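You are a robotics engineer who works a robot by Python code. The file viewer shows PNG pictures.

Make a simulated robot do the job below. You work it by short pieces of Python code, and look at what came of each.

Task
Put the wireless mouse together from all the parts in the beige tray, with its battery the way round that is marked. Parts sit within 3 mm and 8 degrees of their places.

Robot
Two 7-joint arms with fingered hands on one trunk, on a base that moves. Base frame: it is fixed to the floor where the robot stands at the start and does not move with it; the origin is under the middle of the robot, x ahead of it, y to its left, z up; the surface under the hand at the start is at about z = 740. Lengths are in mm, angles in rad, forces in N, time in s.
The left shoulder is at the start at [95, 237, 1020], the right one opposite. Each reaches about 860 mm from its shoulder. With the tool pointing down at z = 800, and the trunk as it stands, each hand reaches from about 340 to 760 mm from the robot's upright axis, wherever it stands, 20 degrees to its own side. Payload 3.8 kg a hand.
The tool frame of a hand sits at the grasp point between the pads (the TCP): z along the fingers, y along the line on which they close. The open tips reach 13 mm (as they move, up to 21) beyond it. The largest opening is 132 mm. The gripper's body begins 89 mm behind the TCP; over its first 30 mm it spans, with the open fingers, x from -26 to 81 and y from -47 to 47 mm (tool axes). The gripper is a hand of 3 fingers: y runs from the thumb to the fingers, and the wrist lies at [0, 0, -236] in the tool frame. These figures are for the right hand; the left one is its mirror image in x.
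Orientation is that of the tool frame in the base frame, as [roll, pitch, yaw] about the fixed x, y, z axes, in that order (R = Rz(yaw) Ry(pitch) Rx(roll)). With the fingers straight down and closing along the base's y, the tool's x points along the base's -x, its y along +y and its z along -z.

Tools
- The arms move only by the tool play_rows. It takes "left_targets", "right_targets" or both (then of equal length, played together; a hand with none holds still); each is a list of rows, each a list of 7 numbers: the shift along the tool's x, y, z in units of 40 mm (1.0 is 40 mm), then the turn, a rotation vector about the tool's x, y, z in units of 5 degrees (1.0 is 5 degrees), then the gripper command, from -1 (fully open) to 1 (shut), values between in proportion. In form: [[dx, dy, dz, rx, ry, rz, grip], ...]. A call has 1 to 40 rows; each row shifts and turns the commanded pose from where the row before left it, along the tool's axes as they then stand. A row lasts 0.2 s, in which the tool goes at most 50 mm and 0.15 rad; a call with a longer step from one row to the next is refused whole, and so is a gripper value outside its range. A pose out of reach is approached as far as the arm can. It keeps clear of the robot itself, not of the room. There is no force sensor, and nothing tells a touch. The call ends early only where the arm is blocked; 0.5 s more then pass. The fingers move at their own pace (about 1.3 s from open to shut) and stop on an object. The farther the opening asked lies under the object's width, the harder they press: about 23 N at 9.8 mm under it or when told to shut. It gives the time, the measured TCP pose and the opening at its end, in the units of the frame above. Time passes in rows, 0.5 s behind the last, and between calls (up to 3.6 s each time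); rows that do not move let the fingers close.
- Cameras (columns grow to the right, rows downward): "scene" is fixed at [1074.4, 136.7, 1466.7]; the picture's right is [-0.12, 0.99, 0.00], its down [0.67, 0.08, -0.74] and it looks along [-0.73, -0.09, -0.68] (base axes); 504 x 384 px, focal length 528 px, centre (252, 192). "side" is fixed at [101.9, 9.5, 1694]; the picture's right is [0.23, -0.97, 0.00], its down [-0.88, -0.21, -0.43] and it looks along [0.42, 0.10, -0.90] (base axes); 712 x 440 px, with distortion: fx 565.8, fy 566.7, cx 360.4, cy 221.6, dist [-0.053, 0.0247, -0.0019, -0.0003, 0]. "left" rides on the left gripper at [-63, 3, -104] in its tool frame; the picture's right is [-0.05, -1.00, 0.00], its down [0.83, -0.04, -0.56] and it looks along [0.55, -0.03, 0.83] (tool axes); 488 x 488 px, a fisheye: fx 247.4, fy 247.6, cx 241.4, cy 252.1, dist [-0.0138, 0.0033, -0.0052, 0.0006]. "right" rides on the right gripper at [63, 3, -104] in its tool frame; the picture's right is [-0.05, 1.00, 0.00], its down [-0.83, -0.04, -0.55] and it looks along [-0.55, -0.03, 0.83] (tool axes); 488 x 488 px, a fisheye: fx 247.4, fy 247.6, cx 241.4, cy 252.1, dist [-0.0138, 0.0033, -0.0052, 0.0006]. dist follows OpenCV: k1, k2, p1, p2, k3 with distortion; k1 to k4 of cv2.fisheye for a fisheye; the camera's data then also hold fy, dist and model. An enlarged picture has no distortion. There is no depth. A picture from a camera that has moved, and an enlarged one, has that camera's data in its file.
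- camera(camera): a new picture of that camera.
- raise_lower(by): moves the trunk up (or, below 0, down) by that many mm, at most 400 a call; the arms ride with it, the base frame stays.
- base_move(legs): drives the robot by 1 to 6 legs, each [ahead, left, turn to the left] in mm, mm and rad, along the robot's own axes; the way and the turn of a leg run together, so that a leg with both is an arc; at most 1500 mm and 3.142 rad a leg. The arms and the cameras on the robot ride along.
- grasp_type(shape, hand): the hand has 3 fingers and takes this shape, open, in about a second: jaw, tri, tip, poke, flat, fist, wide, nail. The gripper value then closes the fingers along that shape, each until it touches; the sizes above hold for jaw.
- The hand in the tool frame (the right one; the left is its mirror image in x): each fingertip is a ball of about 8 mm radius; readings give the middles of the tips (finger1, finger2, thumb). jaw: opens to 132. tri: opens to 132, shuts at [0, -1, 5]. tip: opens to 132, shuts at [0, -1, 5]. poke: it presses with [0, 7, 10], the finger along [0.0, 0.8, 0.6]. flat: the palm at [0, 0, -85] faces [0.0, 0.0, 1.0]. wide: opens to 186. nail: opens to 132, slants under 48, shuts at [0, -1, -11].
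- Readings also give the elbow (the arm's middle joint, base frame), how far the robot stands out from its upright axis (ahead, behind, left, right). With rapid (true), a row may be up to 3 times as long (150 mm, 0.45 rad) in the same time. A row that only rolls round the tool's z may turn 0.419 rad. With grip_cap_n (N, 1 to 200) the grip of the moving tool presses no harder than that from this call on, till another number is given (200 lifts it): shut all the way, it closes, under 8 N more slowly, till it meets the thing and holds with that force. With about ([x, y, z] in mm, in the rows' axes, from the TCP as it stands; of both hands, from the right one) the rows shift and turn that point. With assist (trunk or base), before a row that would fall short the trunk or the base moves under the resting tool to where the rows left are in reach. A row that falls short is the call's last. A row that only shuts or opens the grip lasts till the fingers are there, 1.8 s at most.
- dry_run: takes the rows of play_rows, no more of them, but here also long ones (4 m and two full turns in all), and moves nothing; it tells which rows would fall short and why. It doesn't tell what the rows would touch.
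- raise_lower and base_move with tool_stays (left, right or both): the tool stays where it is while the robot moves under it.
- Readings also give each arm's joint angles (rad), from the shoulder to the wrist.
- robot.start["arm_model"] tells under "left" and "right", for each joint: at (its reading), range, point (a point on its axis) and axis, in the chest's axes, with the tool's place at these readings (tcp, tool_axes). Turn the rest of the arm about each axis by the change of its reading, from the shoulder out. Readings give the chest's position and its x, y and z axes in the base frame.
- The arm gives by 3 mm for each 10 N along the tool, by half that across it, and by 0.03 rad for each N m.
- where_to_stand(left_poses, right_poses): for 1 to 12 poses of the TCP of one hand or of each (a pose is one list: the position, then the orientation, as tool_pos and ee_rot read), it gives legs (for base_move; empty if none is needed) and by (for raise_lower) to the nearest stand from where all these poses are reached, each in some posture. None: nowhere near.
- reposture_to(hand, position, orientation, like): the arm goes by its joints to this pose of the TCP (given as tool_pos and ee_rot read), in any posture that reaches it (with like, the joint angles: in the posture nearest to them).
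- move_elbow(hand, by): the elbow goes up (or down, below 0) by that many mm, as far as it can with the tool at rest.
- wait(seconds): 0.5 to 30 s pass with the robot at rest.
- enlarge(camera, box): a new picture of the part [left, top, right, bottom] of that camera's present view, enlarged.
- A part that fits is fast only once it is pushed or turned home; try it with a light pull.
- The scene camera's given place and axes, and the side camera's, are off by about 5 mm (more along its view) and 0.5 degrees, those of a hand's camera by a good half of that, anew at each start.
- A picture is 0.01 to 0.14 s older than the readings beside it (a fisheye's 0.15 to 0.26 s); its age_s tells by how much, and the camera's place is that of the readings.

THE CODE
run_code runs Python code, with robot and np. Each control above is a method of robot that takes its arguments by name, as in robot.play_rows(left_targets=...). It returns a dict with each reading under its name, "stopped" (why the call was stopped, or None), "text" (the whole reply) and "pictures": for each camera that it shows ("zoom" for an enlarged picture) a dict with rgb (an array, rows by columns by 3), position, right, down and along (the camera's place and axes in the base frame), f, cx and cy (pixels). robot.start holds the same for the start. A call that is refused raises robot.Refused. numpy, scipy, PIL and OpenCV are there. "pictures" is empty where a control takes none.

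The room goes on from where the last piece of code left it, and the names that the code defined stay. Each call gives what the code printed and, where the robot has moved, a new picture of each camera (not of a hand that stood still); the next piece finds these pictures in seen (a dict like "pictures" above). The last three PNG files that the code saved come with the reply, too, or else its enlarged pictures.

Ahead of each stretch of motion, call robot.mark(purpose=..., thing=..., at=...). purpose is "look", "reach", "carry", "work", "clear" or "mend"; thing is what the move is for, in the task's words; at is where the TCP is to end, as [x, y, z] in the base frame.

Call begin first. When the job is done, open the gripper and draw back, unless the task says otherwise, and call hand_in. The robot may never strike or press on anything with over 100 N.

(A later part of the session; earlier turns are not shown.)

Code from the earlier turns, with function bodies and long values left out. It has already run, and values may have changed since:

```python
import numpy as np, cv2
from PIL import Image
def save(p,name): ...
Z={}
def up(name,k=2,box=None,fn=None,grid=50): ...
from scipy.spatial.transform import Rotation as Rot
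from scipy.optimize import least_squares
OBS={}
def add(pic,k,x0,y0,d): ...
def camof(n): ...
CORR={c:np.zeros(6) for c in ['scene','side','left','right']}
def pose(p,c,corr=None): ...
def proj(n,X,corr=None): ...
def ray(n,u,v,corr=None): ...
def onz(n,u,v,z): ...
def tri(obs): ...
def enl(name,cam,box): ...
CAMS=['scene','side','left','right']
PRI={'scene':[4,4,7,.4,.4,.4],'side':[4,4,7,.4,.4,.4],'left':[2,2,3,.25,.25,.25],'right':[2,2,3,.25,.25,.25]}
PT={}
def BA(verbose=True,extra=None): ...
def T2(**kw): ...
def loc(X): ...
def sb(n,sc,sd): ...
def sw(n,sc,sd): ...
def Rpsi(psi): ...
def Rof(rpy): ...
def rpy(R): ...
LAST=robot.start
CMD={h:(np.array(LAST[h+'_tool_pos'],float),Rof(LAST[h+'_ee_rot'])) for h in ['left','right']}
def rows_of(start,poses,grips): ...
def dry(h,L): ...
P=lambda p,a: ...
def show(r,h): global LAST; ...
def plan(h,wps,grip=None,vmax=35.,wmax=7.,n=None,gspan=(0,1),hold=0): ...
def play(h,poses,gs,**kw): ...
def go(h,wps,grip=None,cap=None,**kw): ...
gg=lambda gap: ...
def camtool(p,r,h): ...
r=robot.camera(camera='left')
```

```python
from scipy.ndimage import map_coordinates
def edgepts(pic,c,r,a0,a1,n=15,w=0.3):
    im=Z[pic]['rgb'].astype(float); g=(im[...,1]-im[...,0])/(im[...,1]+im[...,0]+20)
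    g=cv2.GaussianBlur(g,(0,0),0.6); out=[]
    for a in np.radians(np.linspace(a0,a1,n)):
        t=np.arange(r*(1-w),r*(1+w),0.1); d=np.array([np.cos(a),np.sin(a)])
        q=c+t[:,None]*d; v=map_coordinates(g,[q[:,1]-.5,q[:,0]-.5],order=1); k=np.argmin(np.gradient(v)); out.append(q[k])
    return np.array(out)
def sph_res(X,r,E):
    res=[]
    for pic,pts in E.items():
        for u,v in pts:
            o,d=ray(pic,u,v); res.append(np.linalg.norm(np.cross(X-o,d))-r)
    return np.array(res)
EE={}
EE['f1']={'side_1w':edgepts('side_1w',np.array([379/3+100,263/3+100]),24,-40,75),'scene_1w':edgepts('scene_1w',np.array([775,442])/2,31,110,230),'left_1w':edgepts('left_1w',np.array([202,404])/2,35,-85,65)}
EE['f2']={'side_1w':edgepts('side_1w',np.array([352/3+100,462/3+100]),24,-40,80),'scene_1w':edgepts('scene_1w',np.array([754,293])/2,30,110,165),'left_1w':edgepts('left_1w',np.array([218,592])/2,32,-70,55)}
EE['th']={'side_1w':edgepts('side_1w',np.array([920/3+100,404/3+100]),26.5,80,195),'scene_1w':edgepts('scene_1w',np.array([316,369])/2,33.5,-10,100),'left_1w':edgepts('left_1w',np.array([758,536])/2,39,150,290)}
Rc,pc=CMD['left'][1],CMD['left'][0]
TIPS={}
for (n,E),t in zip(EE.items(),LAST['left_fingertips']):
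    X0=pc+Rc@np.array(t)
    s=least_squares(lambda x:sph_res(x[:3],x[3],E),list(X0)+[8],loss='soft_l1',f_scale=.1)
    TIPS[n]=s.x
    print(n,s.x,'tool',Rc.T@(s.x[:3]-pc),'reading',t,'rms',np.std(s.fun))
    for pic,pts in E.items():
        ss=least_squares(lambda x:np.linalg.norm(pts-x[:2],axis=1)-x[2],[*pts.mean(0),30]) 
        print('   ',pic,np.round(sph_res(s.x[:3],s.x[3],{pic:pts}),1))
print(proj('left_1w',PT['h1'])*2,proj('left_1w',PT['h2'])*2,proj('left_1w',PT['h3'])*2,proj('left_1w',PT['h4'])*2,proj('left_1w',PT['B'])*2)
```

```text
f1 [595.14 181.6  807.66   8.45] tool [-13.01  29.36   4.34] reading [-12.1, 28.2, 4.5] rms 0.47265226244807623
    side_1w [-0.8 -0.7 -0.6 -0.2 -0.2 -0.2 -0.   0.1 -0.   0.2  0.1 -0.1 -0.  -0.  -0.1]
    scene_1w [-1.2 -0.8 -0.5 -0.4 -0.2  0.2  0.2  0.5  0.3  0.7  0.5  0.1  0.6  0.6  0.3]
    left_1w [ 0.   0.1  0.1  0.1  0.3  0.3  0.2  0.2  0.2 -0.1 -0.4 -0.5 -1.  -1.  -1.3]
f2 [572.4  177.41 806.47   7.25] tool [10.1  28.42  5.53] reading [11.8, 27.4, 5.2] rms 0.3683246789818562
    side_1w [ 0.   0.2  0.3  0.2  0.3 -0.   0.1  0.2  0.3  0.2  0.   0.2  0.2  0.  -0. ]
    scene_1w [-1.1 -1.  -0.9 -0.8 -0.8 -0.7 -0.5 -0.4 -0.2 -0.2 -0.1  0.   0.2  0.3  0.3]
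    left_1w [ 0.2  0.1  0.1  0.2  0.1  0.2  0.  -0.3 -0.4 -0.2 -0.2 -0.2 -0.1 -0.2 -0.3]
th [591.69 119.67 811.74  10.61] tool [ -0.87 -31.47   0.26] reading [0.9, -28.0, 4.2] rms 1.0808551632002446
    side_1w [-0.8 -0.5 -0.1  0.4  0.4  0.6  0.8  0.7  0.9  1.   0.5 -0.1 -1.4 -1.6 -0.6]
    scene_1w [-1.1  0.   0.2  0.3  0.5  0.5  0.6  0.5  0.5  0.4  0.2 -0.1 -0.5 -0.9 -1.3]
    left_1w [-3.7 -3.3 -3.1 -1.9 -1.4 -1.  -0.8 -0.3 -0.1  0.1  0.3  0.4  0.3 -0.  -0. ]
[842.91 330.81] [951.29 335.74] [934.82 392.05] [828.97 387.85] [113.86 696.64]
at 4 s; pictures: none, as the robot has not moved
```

```python
add('left_1w',2,0,0,dict(h1=(855,313),h2=(967,318),h3=(951,374),h4=(843,371),B=(147,835)))
OBS['B'].pop('left_1w')
add('left_1wz',2,0,0,dict(cf1=(399,302),cf2=(567,309),ax1=(490,378)))
add('scene_wheel',3,60,110,dict(cf1=(959,391),cf2=(847,392),ax1=(912,299)))
add('left_wheel',2,0,0,dict(ax1=(151,715)))
# pictures of one stand share one pose error
GRP={}
def grp(n):
    c=camof(n)
    if c in('scene','side'): return None
    return (c,)+tuple(np.round(Z[n]['position'],1))
PERR={}
def pose(p,c,corr=None,perr=None):
    corr=CORR if corr is None else corr; perr=PERR if perr is None else perr
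    if 'M' not in p:
        M=np.stack([p['right'],p['down'],p['along']],1); U,_,Vt=np.linalg.svd(M); p['M']=U@Vt
    M=p['M']; d=corr[c]
    g=(c,)+tuple(np.round(p['position'],1))
    if g in perr: d=d+perr[g]
    return p['position']+M@d[:3], M@Rot.from_rotvec(np.radians(d[3:])).as_matrix()
PSIG=np.array([.3,.3,.3,.06,.06,.06])
def BA(verbose=False,extra=None):
    names=[n for n in OBS if len(OBS[n])>1]
    pics=sorted({k for n in names for k in OBS[n]}); gs=sorted({grp(k) for k in pics if grp(k)})
    x0=np.concatenate([CORR[c] for c in CAMS]+[PERR.get(g,np.zeros(6)) for g in gs]+[PT[n] if n in PT else tri(OBS[n])[0] for n in names]); o3=24+6*len(gs)
    idx={k:np.array([i for i,n in enumerate(names) if k in OBS[n]]) for k in pics}; uvs={k:np.array([OBS[n][k] for n in names if k in OBS[n]]) for k in pics}
    def f(x):
        corr={c:x[6*i:6*i+6] for i,c in enumerate(CAMS)}; perr={g:x[24+6*i:30+6*i] for i,g in enumerate(gs)}; X=x[o3:].reshape(-1,3)
        r=[corr[c]/np.array(PRI[c]) for c in CAMS]+[perr[g]/PSIG for g in gs]
        for k in pics:
            p=Z[k]; o,M=pose(p,camof(k),corr,perr); q=(X[idx[k]]-o)@M
            r.append(((p['f']*q[:,:2]/q[:,2:]+[p['cx'],p['cy']]-uvs[k])/0.6).ravel())
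        if extra: r.append(extra(dict(zip(names,X)),corr))
        return np.concatenate(r)
    s=least_squares(f,x0,loss='soft_l1',f_scale=2.0,x_scale='jac')
    for i,c in enumerate(CAMS): CORR[c]=s.x[6*i:6*i+6]
    for i,g in enumerate(gs): PERR[g]=s.x[24+6*i:30+6*i]
    for i,n in enumerate(names): PT[n]=s.x[o3+3*i:o3+3+3*i]
    sd=np.sqrt(np.diag(np.linalg.inv(s.jac.T@s.jac)))
    for i,c in enumerate(CAMS): print(c,CORR[c],sd[6*i:6*i+6])
    for g in gs: print(g[0],np.array(g[1:]),PERR[g])
    for i,n in enumerate(names):
        e={k:round(float(np.linalg.norm(proj(k,PT[n])-uv)),1) for k,uv in OBS[n].items()}
        if verbose or max(e.values())>1.5: print(n,PT[n],sd[o3+3*i:o3+3*i+3],e if max(e.values())>1.5 else '')
BA(True)
for (n,E),t in zip(EE.items(),LAST['left_fingertips']):
    X0=pc+Rc@np.array(t)
    s=least_squares(lambda x:sph_res(x[:3],x[3],E),list(X0)+[8],loss='soft_l1',f_scale=.1)
    TIPS[n]=s.x
    print(n,s.x,'tool',Rc.T@(s.x[:3]-pc),'reading',t,'rms',np.std(s.fun))
```

```text
scene [ 0.12  2.28 -4.58 -0.4  -0.18 -0.19] [2.06 2.87 2.06 0.19 0.14 0.12]
side [ 0.82  1.85 -7.84 -0.1   0.23  0.04] [2.91 2.87 2.5  0.18 0.16 0.13]
left [-1.75 -1.31  2.94  0.24 -0.3  -0.19] [1.5  1.65 2.07 0.18 0.17 0.11]
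right [-0.6   0.93 -3.11  0.   -0.12 -0.19] [1.55 1.68 1.96 0.17 0.14 0.15]
left [ 504.6  344.8 1051.5] [ 0.04 -0.12 -0.04  0.02  0.   -0.01]
left [649.9 163.3 915.4] [-0.08  0.1   0.07 -0.01 -0.02 -0.  ]
right [ 456.3 -127.1 1129.1] [-0.01  0.02 -0.03  0.   -0.01 -0.01]
A [505.55 230.34 750.08] [1.86 1.6  2.17] 
B [509.53 202.52 749.91] [1.85 1.59 2.15] 
C [469.96 196.82 749.56] [1.87 1.62 2.15] 
D [465.97 224.53 749.93] [1.88 1.62 2.16] 
plus [477.54 241.57 749.72] [1.88 1.61 2.18] 
minus [472.12 274.88 749.81] [1.9  1.62 2.19] 
s1 [500.17 266.02 757.62] [1.87 1.59 2.18] 
s2 [502.37 250.37 757.8 ] [1.86 1.59 2.16] 
s3 [494.28 249.24 757.61] [1.87 1.59 2.16] 
s4 [492.11 264.84 757.54] [1.87 1.6  2.17] 
T [ 608.39 -166.25  763.56] [1.83 1.76 2.19] 
F [ 562.19 -146.74  744.55] [1.9  1.77 2.44] 
SL [ 620.11 -138.84  749.51] [1.82 1.74 2.2 ] 
SR [ 597.29 -194.2   748.  ] [2.01 1.85 2.88] 
w1 [ 599.63 -157.75  763.13] [1.82 1.75 2.19] 
w2 [ 596.25 -166.01  763.02] [1.83 1.76 2.2 ] 
w3 [ 572.59 -155.96  757.79] [1.84 1.76 2.21] 
w4 [ 576.02 -147.93  757.69] [1.83 1.75 2.2 ] 
h1 [600.58  95.64 747.09] [1.78 1.58 2.15] 
h2 [602.9   78.91 746.94] [1.78 1.58 2.15] 
h3 [593.73  77.5  746.88] [1.78 1.59 2.15] 
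h4 [591.27  94.21 747.02] [1.79 1.58 2.15] 
bp [422.05 344.92 751.47] [1.97 1.66 2.24] 
bm [465.82 341.71 744.62] [1.94 1.63 2.25] 
rt [644.56 -37.19 754.69] [1.77 1.63 2.15] 
cf1 [595.08 157.52 741.53] [1.81 1.57 2.26] 
cf2 [596.75 147.55 742.08] [1.8  1.57 2.25] 
ax1 [596.87 152.49 757.49] [1.78 1.56 2.13] 
f1 [595.99 180.67 804.38   6.79] tool [-13.71  28.32   7.62] reading [-12.1, 28.2, 4.5] rms 0.7964674686537481
f2 [573.41 177.56 803.75   6.92] tool [ 9.08 28.42  8.25] reading [11.8, 27.4, 5.2] rms 0.9382796613901321
th [592.49 123.36 803.24   7.18] tool [ -2.18 -27.92   8.76] reading [0.9, -28.0, 4.2] rms 0.7135641574058302
at 4 s; pictures: none, as the robot has not moved
```

```python
def crop(name,box,k,marks=None,lines=None,gain=1.0):
    x0,y0,x1,y1=box; im=Z[name]['rgb']
    c=cv2.resize(im[y0:y1,x0:x1],None,fx=k,fy=k,interpolation=cv2.INTER_CUBIC)
    c=np.clip(255*(c/255.)**(1/gain),0,255).astype(np.uint8).copy()
    for L,col in (lines or []):
        q=((np.asarray(L)-[x0,y0])*k-0.5)*16; cv2.polylines(c,[q.astype(np.int32)],False,col,1,cv2.LINE_AA,4)
    for u,v in (marks if marks is not None else []):
        cv2.circle(c,(int((u-x0)*k),int((v-y0)*k)),1,(255,0,0),-1)
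    return c
def sph_out(pic,X,r):
    o,_=pose(Z[pic],camof(pic)); d=X-o; D=np.linalg.norm(d); d/=D; a=np.cross(d,[0,1,0.]); a/=np.linalg.norm(a); b=np.cross(d,a)
    t=np.linspace(0,2*np.pi,60)[:,None]; return proj(pic,X+r/np.sqrt(1-(r/D)**2)*(np.cos(t)*a+np.sin(t)*b))
for pic,box,k in [('left_1w',[20,140,450,380],3),('scene_1w',[90,110,470,280],3),('side_1w',[140,130,480,300],3)]:
    Image.fromarray(crop(pic,box,k,np.concatenate([EE[n][pic] for n in EE]),[(sph_out(pic,TIPS[n][:3],TIPS[n][3]),(255,255,0)) for n in EE])).save(pic+'_o.png')
```

```text
at 4 s; pictures: left_1w_o.png, scene_1w_o.png, side_1w_o.png
```

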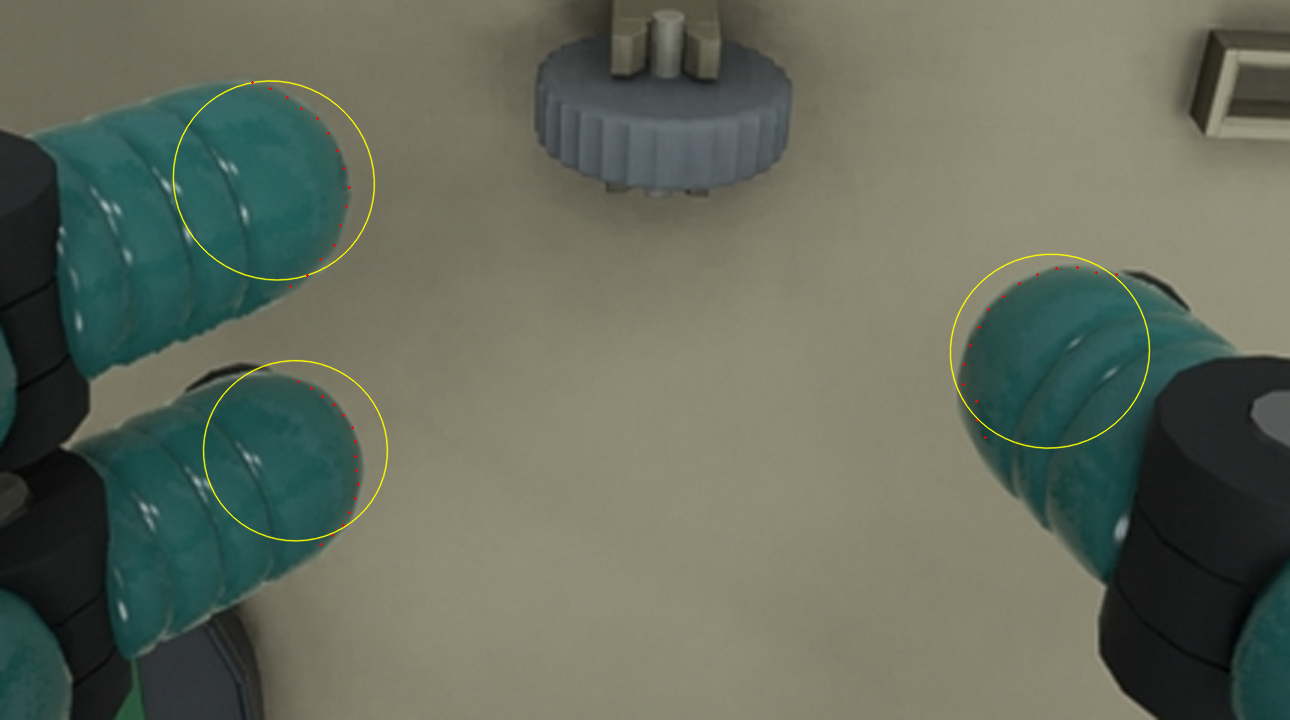

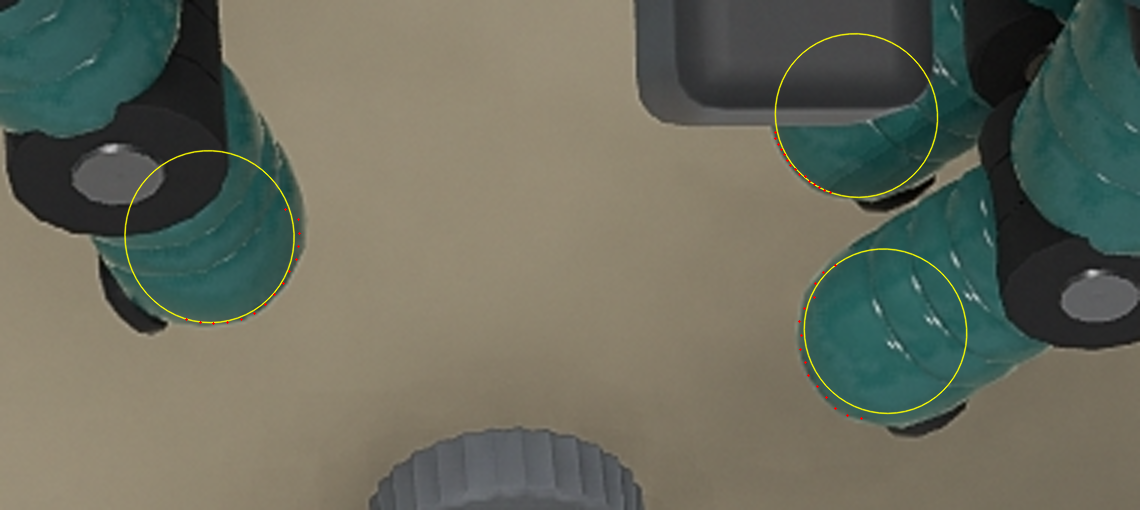

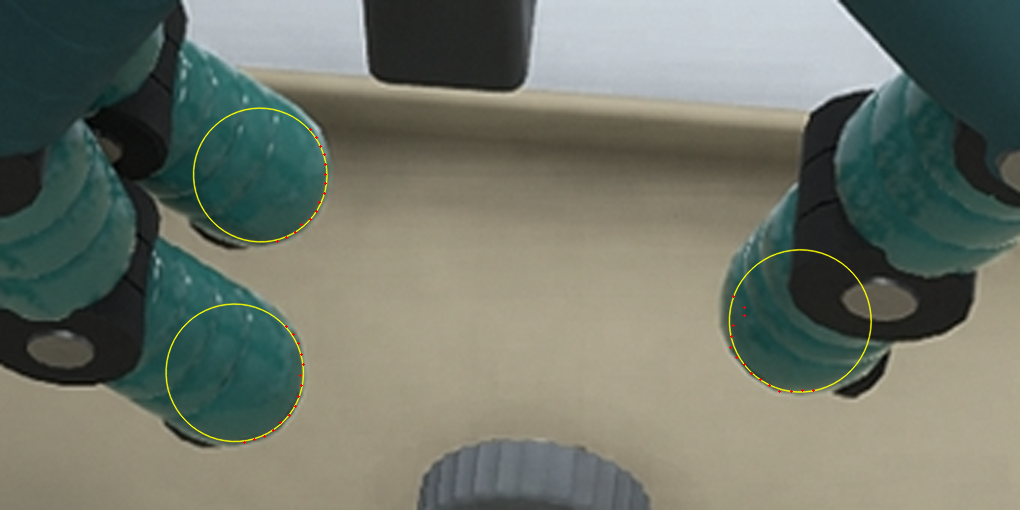

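```python
def edgepts(pic,c,r,a0,a1,n=15,w=0.25,sign=1,ch=0):
    g=cv2.GaussianBlur(Z[pic]['rgb'][...,ch].astype(float),(0,0),0.6); out=[]
    for a in np.radians(np.linspace(a0,a1,n)):
        t=np.arange(r*(1-w),r*(1+w),0.1); d=np.array([np.cos(a),np.sin(a)])
        q=c+t[:,None]*d; v=map_coordinates(g,[q[:,1]-.5,q[:,0]-.5],order=3); k=np.argmax(sign*np.gradient(v)); out.append(q[k])
    return np.array(out)
EE['f1']={'side_1w':edgepts('side_1w',np.array([379/3+100,263/3+100]),24,-30,70),'scene_1w':edgepts('scene_1w',np.array([775,442])/2,31,115,225),'left_1w':edgepts('left_1w',np.array([202,404])/2,35,-80,55)}
EE['f2']={'side_1w':edgepts('side_1w',np.array([352/3+100,462/3+100]),24,-30,75),'scene_1w':edgepts('scene_1w',np.array([754,293])/2,30,115,160),'left_1w':edgepts('left_1w',np.array([218,592])/2,32,-65,50)}
EE['th']={'side_1w':edgepts('side_1w',np.array([920/3+100,404/3+100]),26.5,85,185),'scene_1w':edgepts('scene_1w',np.array([316,369])/2,33.5,0,95),'left_1w':edgepts('left_1w',np.array([758,536])/2,39,170,280)}
add('left_1w',2,0,0,dict(pin1=(916,564))); add('scene_1w',2,0,0,dict(pin1=(259,336)))
PRI={'scene':[4,4,10,.4,.4,.4],'side':[4,4,10,.4,.4,.4],'left':[2.5,2.5,7,.25,.25,.25],'right':[2.5,2.5,7,.25,.25,.25]}
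BA()
for (n,E),t in zip(EE.items(),LAST['left_fingertips']):
    X0=pc+Rc@np.array(t)
    s=least_squares(lambda x:sph_res(x[:3],x[3],E),list(X0)+[8],loss='soft_l1',f_scale=.1)
    TIPS[n]=s.x
    print(n,s.x,'tool',Rc.T@(s.x[:3]-pc),'reading',t,'rms',np.std(s.fun))
print({n:PT[n] for n in ['A','bm','rt','cf1','ax1']})
```

```text
scene [ 0.22 -2.92 -3.3  -0.76 -0.2  -0.33] [2.17 2.94 2.53 0.18 0.14 0.12]
side [ 0.64  2.79 -7.41 -0.06  0.22 -0.05] [2.95 3.02 3.21 0.19 0.16 0.13]
left [-2.83 -2.38  3.48 -0.03 -0.09 -0.18] [1.78 2.19 2.76 0.16 0.16 0.11]
right [-0.45  0.69 -2.86 -0.03 -0.07 -0.27] [1.86 2.13 2.71 0.17 0.15 0.15]
left [ 504.6  344.8 1051.5] [-0.   -0.12 -0.16  0.05 -0.    0.  ]
left [649.9 163.3 915.4] [-0.04  0.09  0.17 -0.05 -0.   -0.01]
right [ 456.3 -127.1 1129.1] [-0.01  0.01 -0.01 -0.   -0.   -0.01]
f1 [595.62 180.66 803.61   6.59] tool [-13.34  28.36   8.39] reading [-12.1, 28.2, 4.5] rms 0.8197420889960692
f2 [572.91 177.33 802.88   6.45] tool [ 9.6  28.27  9.12] reading [11.8, 27.4, 5.2] rms 0.852639041840282
th [592.   123.11 805.59   8.48] tool [ -1.66 -28.11   6.41] reading [0.9, -28.0, 4.2] rms 0.42111581456011693
{'A': array([505.12, 230.51, 749.7 ]), 'bm': array([465.25, 341.76, 744.35]), 'rt': array([644.56, -36.81, 754.4 ]), 'cf1': array([594.95, 157.83, 741.67]), 'ax1': array([596.61, 152.85, 757.06])}
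at 4 s; pictures: none, as the robot has not moved
```

```python
print(Z['left_1w']['age_s'],Z['scene_1w']['age_s'],Z['side_1w']['age_s'])
r=robot.wait(seconds=0.6); show(r,'left')
old={k:Z[k] for k in ['left_1w','left_1wz','scene_1w','side_1w']}
enl('left_1w','left',[150,150,340,320]); enl('left_1wz','left',[205,165,285,235]); enl('scene_1w','scene',[255,262,339,326]); enl('side_1w','side',[290,140,409,213])
print(Z['left_1w']['position'],old['left_1w']['position'],Z['left_1w']['age_s'],Z['left_1w']['f'],old['left_1w']['f'])
up('left_1w',2); up('left_1wz',2); up('scene_1w',2)
```

```text
0.223 0.059 0.084
t 4.2 stopped None pos [586.8, 149.9, 811.6] cmd [586.4 150.7 812. ] rot err(deg) [-0.27  0.02 -0.16] gap 34.8 tip
 tips [[-11.9, 25.6, 5.7], [11.3, 24.6, 5.6], [-0.4, -27.2, 4.2]] q [1.834, 0.937, -1.042, 1.489, -1.655, 1.707, -0.489] chest [50.9, 1.5, 1027.6] base [-3.5, -2.9, 0.001]
left_1w 2.28 times; (488, 488, 3)
left_1wz 5.78 times; (488, 488, 3)
scene_1w 6.00 times; (384, 504, 3)
side_1w 5.98 times; (443, 712, 3)
[649.6 163.3 915.3] [649.9 163.3 915.4] 0.222 563.6 563.6
at 4 s; pictures: scene, left, side, left_1w_up.png, left_1wz_up.png, scene_1w_up.png
```

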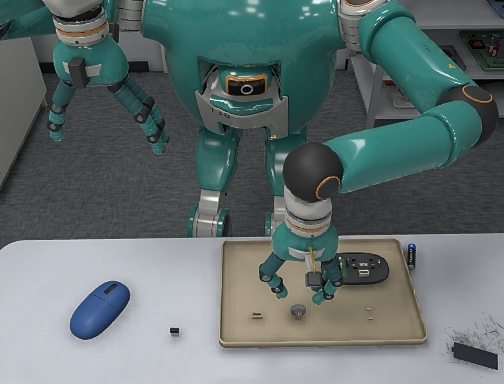

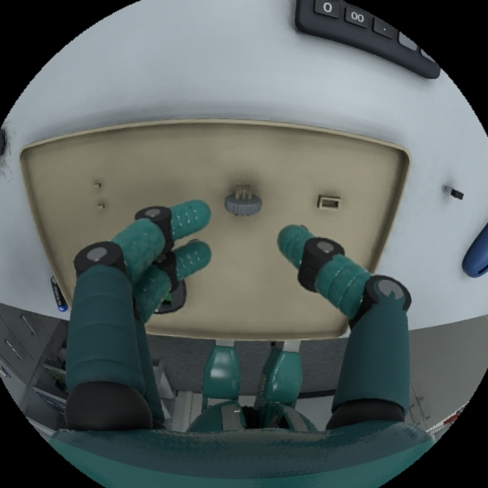

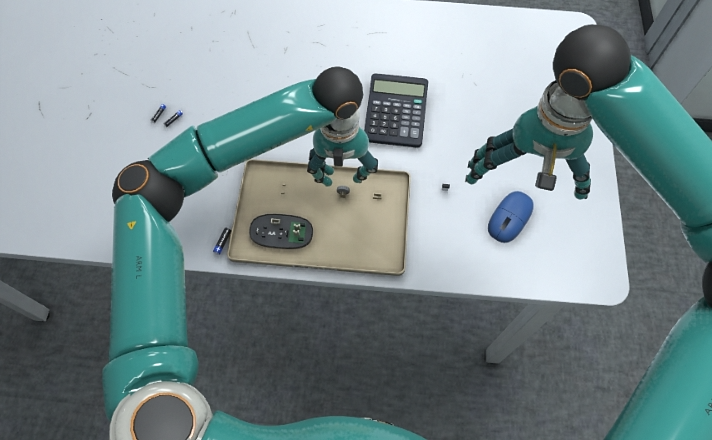

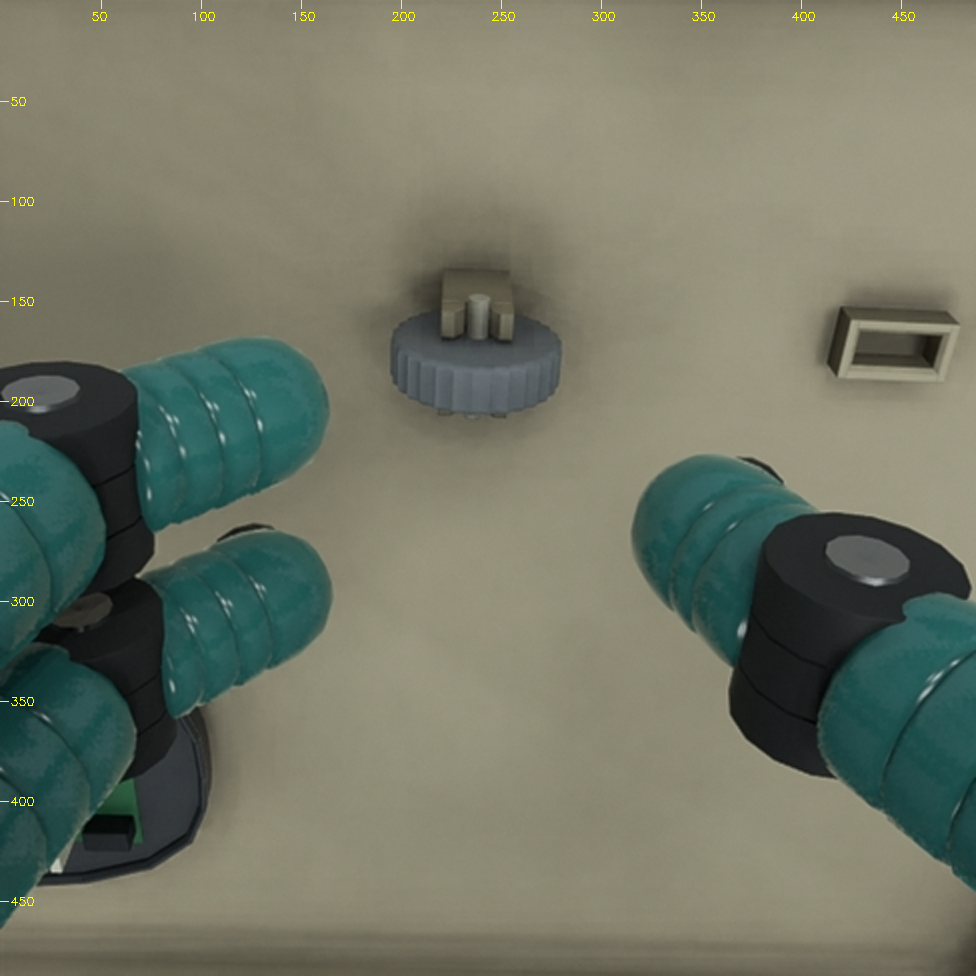

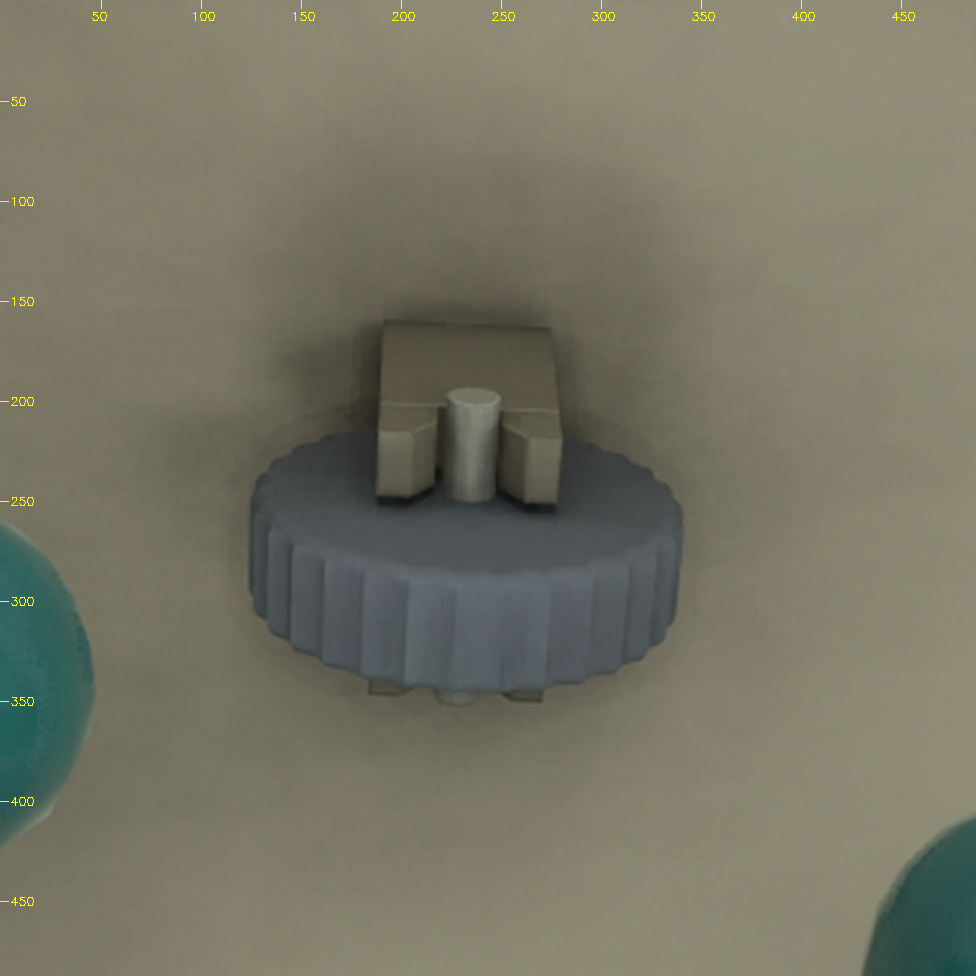

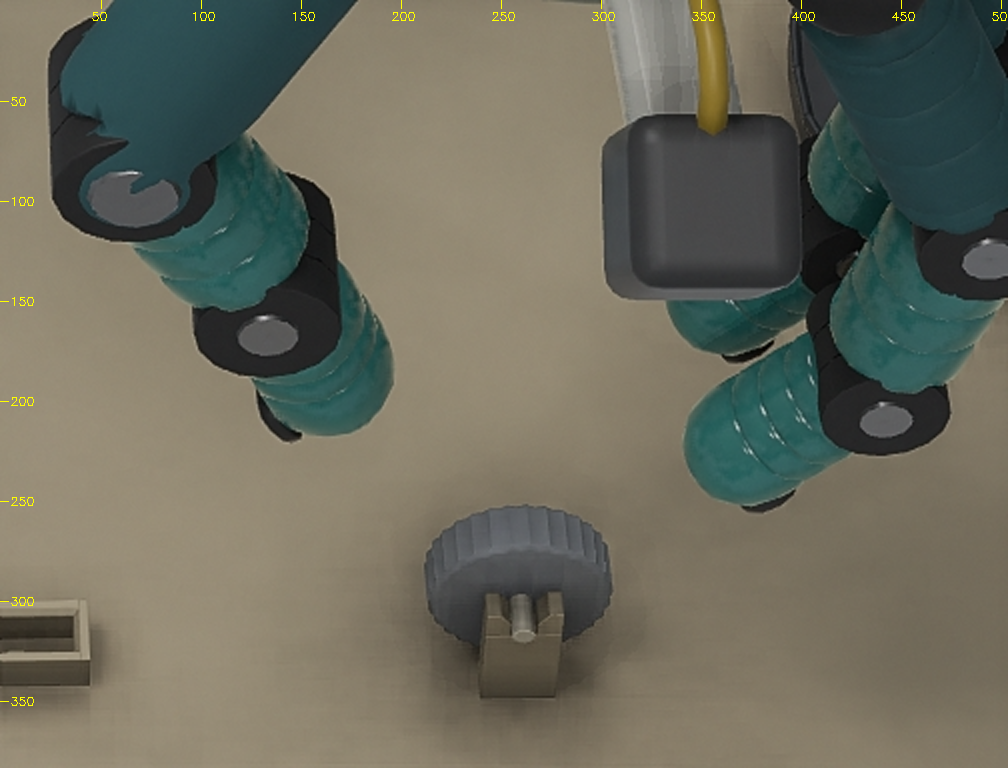

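```python
add('left_1w',2,0,0,dict(h1=(849,320),h2=(960,324),h3=(944,381),h4=(837,378),pin1=(867,559),pin2=(41,393)))
add('scene_1w',2,0,0,dict(pin1=(268,335),pin2=(886,420)))
add('left_1wz',2,0,0,dict(cf1=(384,321),cf2=(551,328),ax1=(474,397)))
PERR.clear(); PT.pop('pin1')
BA()
def fit_tips(h,pics,r=None,verbose=True):
    """find fingertip outlines near their predicted place and fit balls"""
    r=r or LAST; pc,Rc=CMD[h]; out={}
    for n,t in zip(['f1','f2','th'],r[h+'_fingertips']):
        X0=pc+Rc@np.array(t); out[n]=X0
    return out
EE['f1']={'side_1w':edgepts('side_1w',np.array([379/3+100+11,263/3+100+1]),24,-30,70),'scene_1w':edgepts('scene_1w',np.array([747,443])/2,31,115,225),'left_1w':edgepts('left_1w',np.array([259,407])/2,35,-80,55)}
EE['f2']={'side_1w':edgepts('side_1w',np.array([352/3+100+11,462/3+100+1]),24,-30,75),'scene_1w':edgepts('scene_1w',np.array([726,294])/2,30,115,160),'left_1w':edgepts('left_1w',np.array([269,594])/2,32,-65,50)}
EE['th']={'side_1w':edgepts('side_1w',np.array([920/3+100-4,404/3+100]),26.5,85,185),'scene_1w':edgepts('scene_1w',np.array([326,368])/2,33.5,0,95),'left_1w':edgepts('left_1w',np.array([710,533])/2,39,170,280)}
for (n,E),t in zip(EE.items(),LAST['left_fingertips']):
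    X0=pc+Rc@np.array(t)
    s=least_squares(lambda x:sph_res(x[:3],x[3],E),list(X0)+[8],loss='soft_l1',f_scale=.1)
    TIPS[n]=s.x
    print(n,s.x,'tool',Rc.T@(s.x[:3]-pc),'reading',t,'rms',np.std(s.fun))
print({n:PT[n] for n in ['A','bm','rt','cf1','ax1']})
for pic,box,k in [('left_1w',[20,140,450,380],3),('scene_1w',[90,110,470,280],3),('side_1w',[140,130,480,300],3)]:
    Image.fromarray(crop(pic,box,k,np.concatenate([EE[n][pic] for n in EE]),[(sph_out(pic,TIPS[n][:3],TIPS[n][3]),(255,255,0)) for n in EE])).save(pic+'_o.png')
```

```text
scene [ 0.03  3.09 -2.85 -0.2  -0.16 -0.13] [2.11 2.74 2.47 0.16 0.14 0.11]
side [ 0.68  1.42 -7.59 -0.15  0.23  0.09] [2.94 2.92 3.01 0.18 0.16 0.13]
left [-0.88  0.04  2.33  0.17 -0.32 -0.14] [1.64 2.   2.73 0.16 0.16 0.11]
right [-0.21  0.53 -4.77  0.06 -0.16 -0.15] [1.79 2.1  2.53 0.17 0.15 0.15]
left [ 504.6  344.8 1051.5] [ 0.01 -0.05  0.01  0.   -0.01 -0.01]
left [649.6 163.3 915.3] [-0.02  0.05 -0.01  0.01 -0.01  0.  ]
right [ 456.3 -127.1 1129.1] [-0.    0.01 -0.01  0.   -0.01 -0.01]
f1 [595.05 176.8  805.42   7.44] tool [-12.24  24.62   6.58] reading [-11.9, 25.6, 5.7] rms 0.34351748004610144
f2 [572.11 174.14 806.54   8.34] tool [10.84 25.22  5.46] reading [11.3, 24.6, 5.6] rms 0.284498924516726
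th [590.51 124.72 805.48   7.72] tool [ -0.41 -26.3    6.52] reading [-0.4, -27.2, 4.2] rms 0.5591691335111968
{'A': array([504.14, 229.73, 752.15]), 'bm': array([464.61, 340.84, 746.7 ]), 'rt': array([642.53, -37.2 , 756.58]), 'cf1': array([593.19, 157.02, 743.2 ]), 'ax1': array([595.14, 152.02, 759.39])}
at 4 s; pictures: left_1w_o.png, scene_1w_o.png, side_1w_o.png
```

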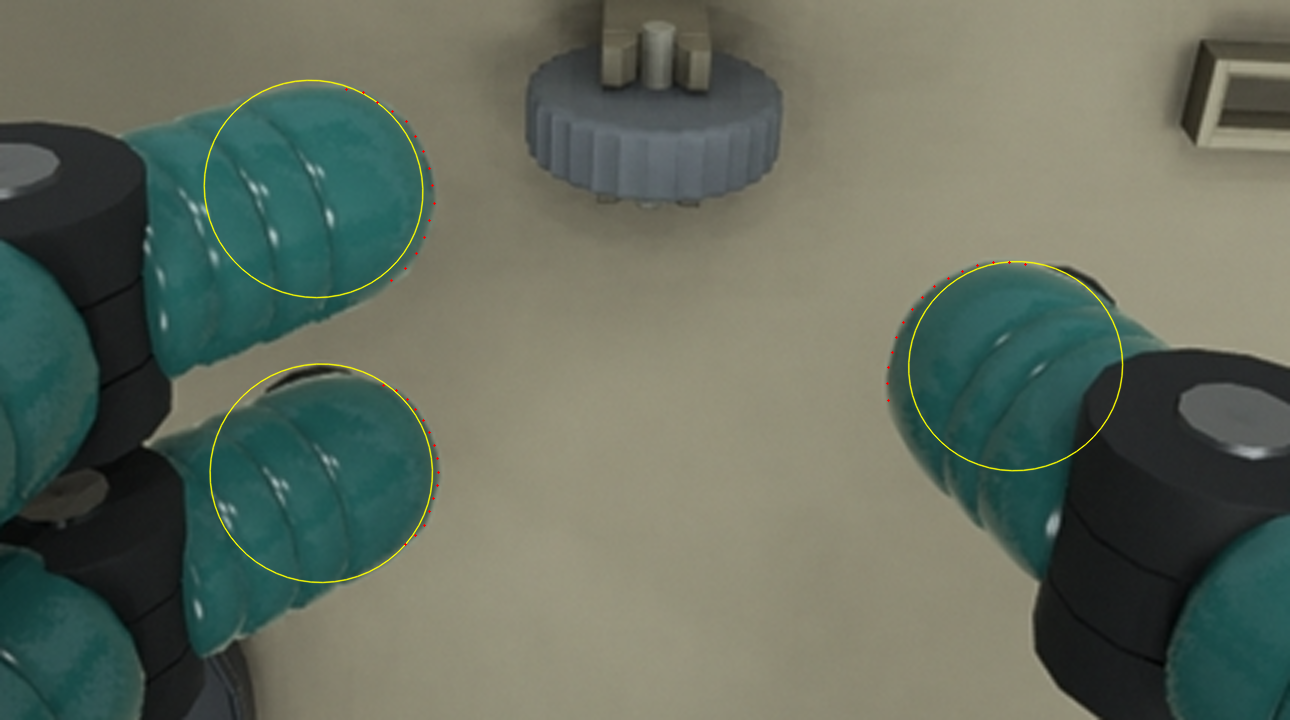

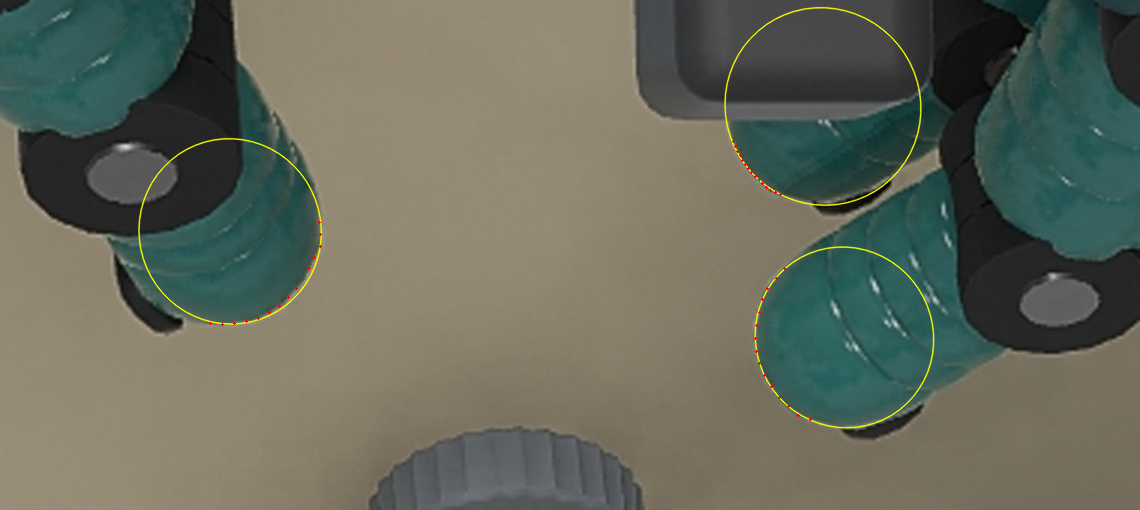

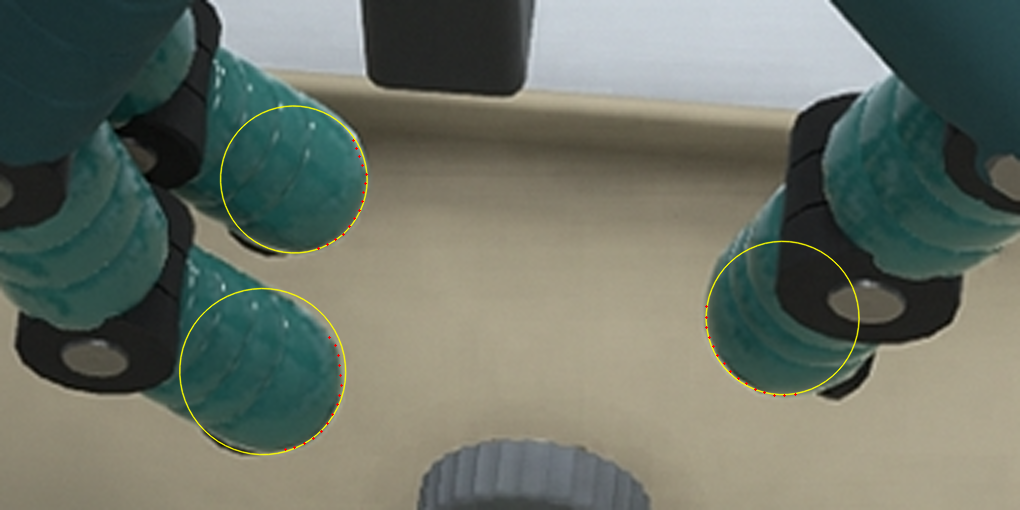

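```python
def circ(c,ax,r,n=48):
    ax=np.array(ax,float); ax/=np.linalg.norm(ax); a=np.cross(ax,[0,0,1.]) if abs(ax[2])<.9 else np.cross(ax,[1.,0,0]); a/=np.linalg.norm(a); b=np.cross(ax,a)
    t=np.linspace(0,2*np.pi,n)[:,None]; return c+r*(np.cos(t)*a+np.sin(t)*b)
def dirz(a): a=np.radians(a); return np.array([np.cos(a),np.sin(a),0])
def wheel_model(c,ax):
    return [circ(c+ax*3.5,ax,12),circ(c-ax*3.5,ax,12),circ(c+ax*8.6,ax,1.5),circ(c-ax*8.6,ax,1.5)]
def overlay(pic,L,X,half,k=None,col=(255,255,0),gain=1.0,size=480):
    c=proj(pic,X); o,M=pose(Z[pic],camof(pic)); hp=int(half*Z[pic]['f']/((X-o)@M[:,2])); H,W=Z[pic]['rgb'].shape[:2]
    box=[max(0,int(c[0])-hp),max(0,int(c[1])-hp),min(W,int(c[0])+hp),min(H,int(c[1])+hp)]
    k=k or size/(2*hp)
    im=crop(pic,box,k,None,[(proj(pic,l),col) for l in L],gain)
    out=np.zeros((size,size,3),np.uint8); out[:min(size,im.shape[0]),:min(size,im.shape[1])]=im[:size,:size]; return out
def sheet(ims,fn): Image.fromarray(np.concatenate(ims,1)).save(fn+'.png')
ax2,e=T2(side_wheel=(3,20,150,166,266),right_wheel=(2,0,0,683,452),left_wheel=(2,0,0,121,805)); print(ax2,e,PT['ax1'])
WC=(ax2+PT['ax1'])/2; WA=PT['ax1']-ax2; print(WC,np.linalg.norm(WA),np.degrees(np.arctan2(WA[1],WA[0]))); WA=dirz(np.degrees(np.arctan2(WA[1],WA[0])))
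sheet([overlay(p,wheel_model(WC,WA),WC,17) for p in ['left_1wz','scene_1w','side_1w']],'w')
```

```text
[577.81 149.77 759.1 ] [0.27 0.17 0.37] [595.14 152.02 759.39]
[586.48 150.89 759.24] 17.480248367529338 7.383116167236696
at 4 s; pictures: w.png
```

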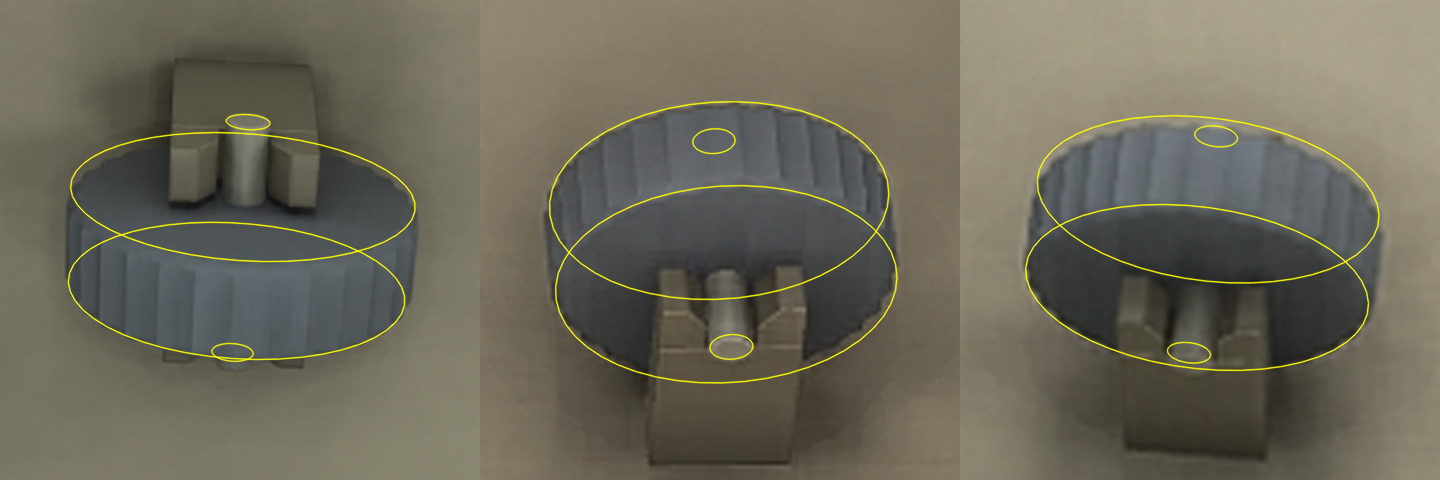

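```python
WC=np.array([586.1,150.85,759.25]); WA=dirz(8)
Rg=Rpsi(116.0); tgt=WC-Rg@np.array([-6,-0.7,0]); tgt[2]=WC[2]+0.5+5.5+5.0
print(tgt)
robot.mark(purpose='reach',thing='scroll wheel',at=tgt.tolist())
r=go('left',[(tgt+[0,0,14],Rpsi(114)),(tgt,Rg)],grip=gg(30),vmax=10,wmax=4,hold=3,gspan=(0,.5))
def look(tag,X,half=30,cams=('left','scene','side')):
    for c in cams:
        p=robot.camera(camera=c)['pictures'][c]; o,M=pose(p,c); q=(np.asarray(X)-o)@M
        if p.get('model')=='fisheye':
            uv=cv2.fisheye.projectPoints(q.reshape(1,1,3),np.zeros(3),np.zeros(3),np.array([[p['f'],0,p['cx']],[0,p['fy'],p['cy']],[0,0,1]]),np.array(p['dist']))[0].ravel(); hp=half*p['f']/np.linalg.norm(q); hx=hy=max(hp,20)
        else:
            uv=cv2.projectPoints(q.reshape(1,1,3),np.zeros(3),np.zeros(3),np.array([[p['f'],0,p['cx']],[0,p.get('fy',p['f']),p['cy']],[0,0,1]]),np.array(p.get('dist',np.zeros(5)),float))[0].ravel()
            H,W=p['rgb'].shape[:2]; hy=max(H/12,half*p['f']/q[2]); hx=max(W/12,half*p['f']/q[2])
        H,W=p['rgb'].shape[:2]
        box=[max(0,uv[0]-hx),max(0,uv[1]-hy),min(W,uv[0]+hx),min(H,uv[1]+hy)]
        Z[c+'_'+tag]=robot.enlarge(camera=c,box=[int(round(b)) for b in box])['pictures']['zoom']
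def tipsw(h,r=None):
    r=r or LAST; return [CMD[h][0]+CMD[h][1]@np.array(t) for t in r[h+'_fingertips']]
look('2',WC,34)
def ov(pic,L,X,half,tips=None,**kw):
    return overlay(pic,L,X,half,**kw)
sheet([overlay(p,wheel_model(WC,WA),WC,34) for p in ['left_2','scene_2','side_2']],'w')
print([t-WC for t in tipsw('left')])
```

```text
[580.4  148.85 770.25]
t 6.5 stopped None pos [581.0, 148.3, 771.0] cmd [580.4  148.85 770.25] rot err(deg) [-0.21 -0.04 -0.18] gap 29.1 tip
 tips [[-12.0, 23.0, 5.4], [11.5, 23.3, 5.5], [-0.9, -23.7, 4.8]] q [1.761, 0.927, -1.058, 1.518, -1.707, 1.648, -0.161] chest [50.9, 1.5, 1027.6] base [-3.5, -2.9, 0.001]
[array([-5.  , 23.93,  5.6 ]), array([-26.25,  13.9 ,   5.5 ]), array([  5.5 , -22.91,   6.2 ])]
at 7 s; pictures: scene, left, side, w.png
```

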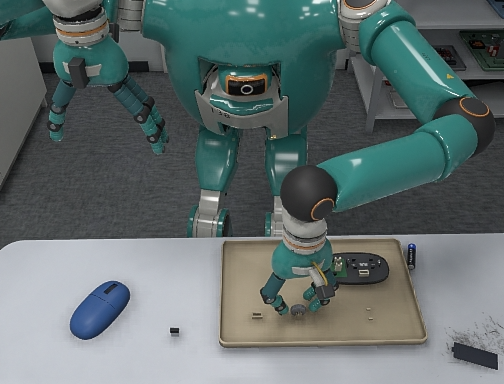

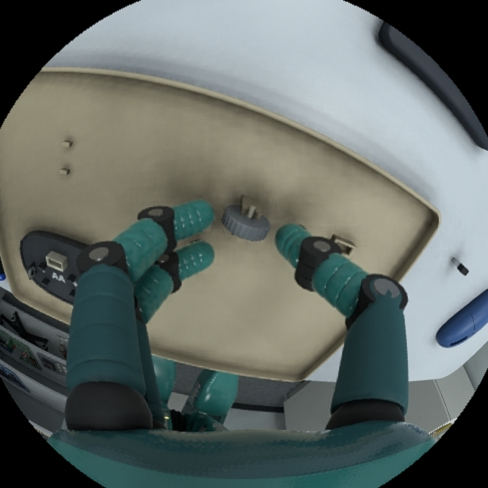

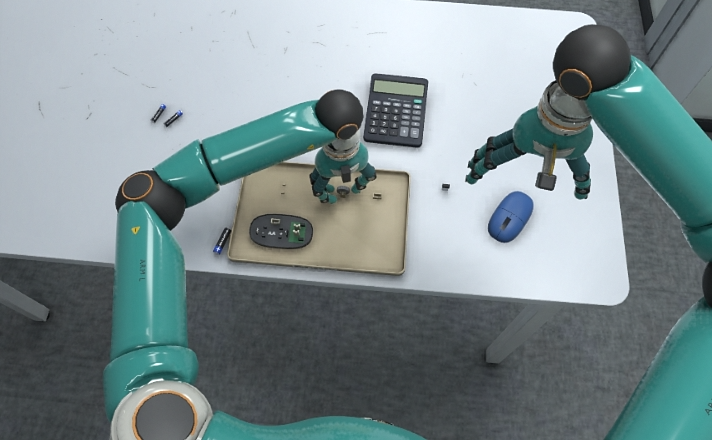

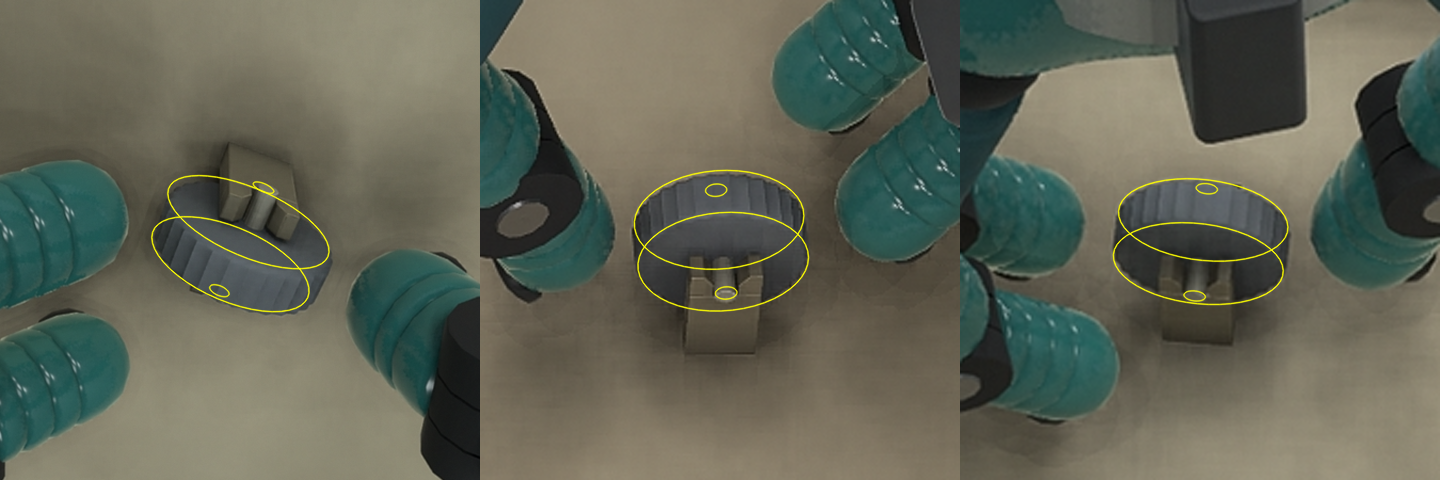

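```python
def tip_overlay(h,tag,X,half,L=(),cams=None,fn='w',**kw):
    ims=[]
    for c in cams or (h,'scene','side'):
        pic=c+'_'+tag; o,_=pose(Z[pic],c); LL=list(L)
        for t in tipsw(h):
            d=t-o; D=np.linalg.norm(d); LL.append(circ(t,d,7.8))
        ims.append(overlay(pic,LL,X,half,**kw))
    sheet(ims,fn)
def auto_tip(h,tag,i,cams=None,r0=7.7):
    t=tipsw(h)[i]; Rc=CMD[h][1]; dl=Rc@(np.array([0,-.75,.66]) if i<2 else np.array([0,.45,.89])); E={}
    for c in cams or (h,'scene','side'):
        pic=c+'_'+tag; cc=proj(pic,t); o,M=pose(Z[pic],c); rr=r0*Z[pic]['f']/((t-o)@M[:,2]); dd=proj(pic,t+dl)-cc; a=np.degrees(np.arctan2(dd[1],dd[0]))
        E[pic]=edgepts(pic,cc,rr,a-65,a+65,n=14)
    s=least_squares(lambda x:sph_res(x,r0,E),t,loss='cauchy',f_scale=.15)
    return s.x,np.median(np.abs(s.fun))
for i in range(3):
    X,e=auto_tip('left','2',i,r0=7.6 if i<2 else 8); d=X-WC; print(i,X,e,'vs reading',X-tipsw('left')[i],'wheel coords (axle,plane,z)',np.array([d@WA,d@dirz(98),d[2]]))
tip_overlay('left','2',WC,34)
```

```text
0 [580.8  174.14 764.76] 0.15524314771471337 vs reading [-0.3  -0.64 -0.09] wheel coords (axle,plane,z) [-2.01 23.8   5.51]
1 [560.   164.17 764.59] 0.1758428052461518 vs reading [ 0.15 -0.58 -0.16] wheel coords (axle,plane,z) [-23.99  16.82   5.34]
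2 [590.6  127.64 764.35] 0.16949026103701748 vs reading [-1.  -0.3 -1.1] wheel coords (axle,plane,z) [  1.23 -23.61   5.1 ]
at 7 s; pictures: w.png
```

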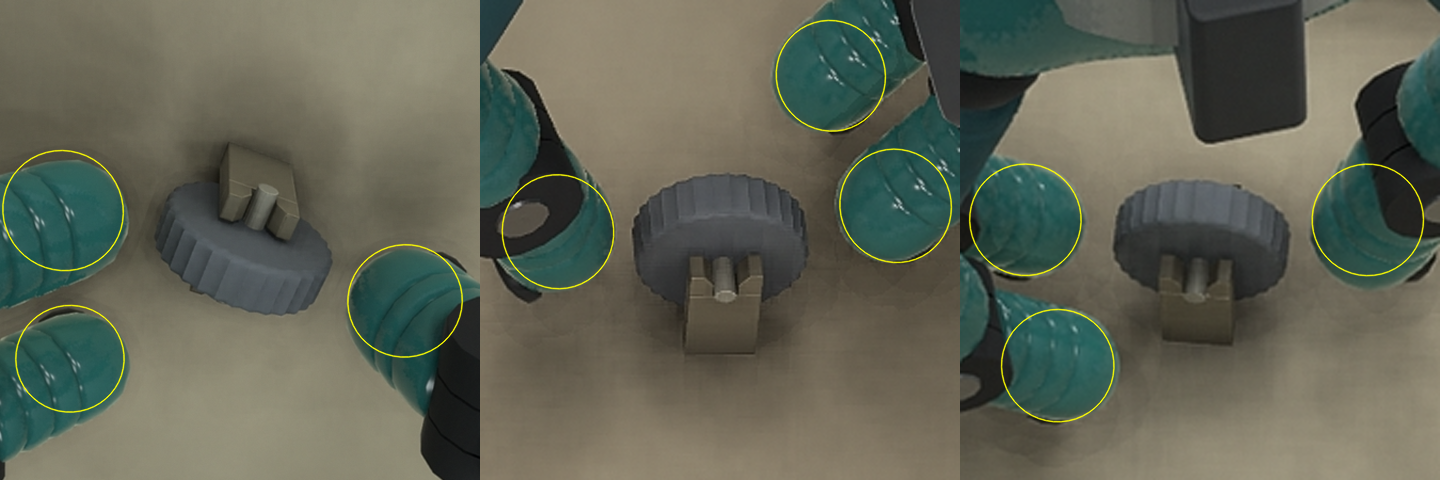

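```python
def grip(h,g,cap=None,hold=0):
    return play(h,[CMD[h]]*(1+hold),[g]*(1+hold),**({'grip_cap_n':cap} if cap else {}))
r=grip('left',1.0,cap=7,hold=2)
look('3',WC,34)
tip_overlay('left','3',WC,34,L=wheel_model(WC,WA))
```

```text
t 8.2 stopped None pos [581.1, 148.4, 771.2] cmd [580.4  148.85 770.25] rot err(deg) [-0.21 -0.04 -0.18] gap 12.2 tip
 tips [[-12.0, 18.7, 4.7], [12.3, 5.8, 5.9], [0.4, -17.8, 4.2]] q [1.761, 0.927, -1.058, 1.518, -1.707, 1.648, -0.161] chest [50.9, 1.5, 1027.6] base [-3.5, -2.9, 0.001]
at 8 s; pictures: scene, left, side, w.png
```

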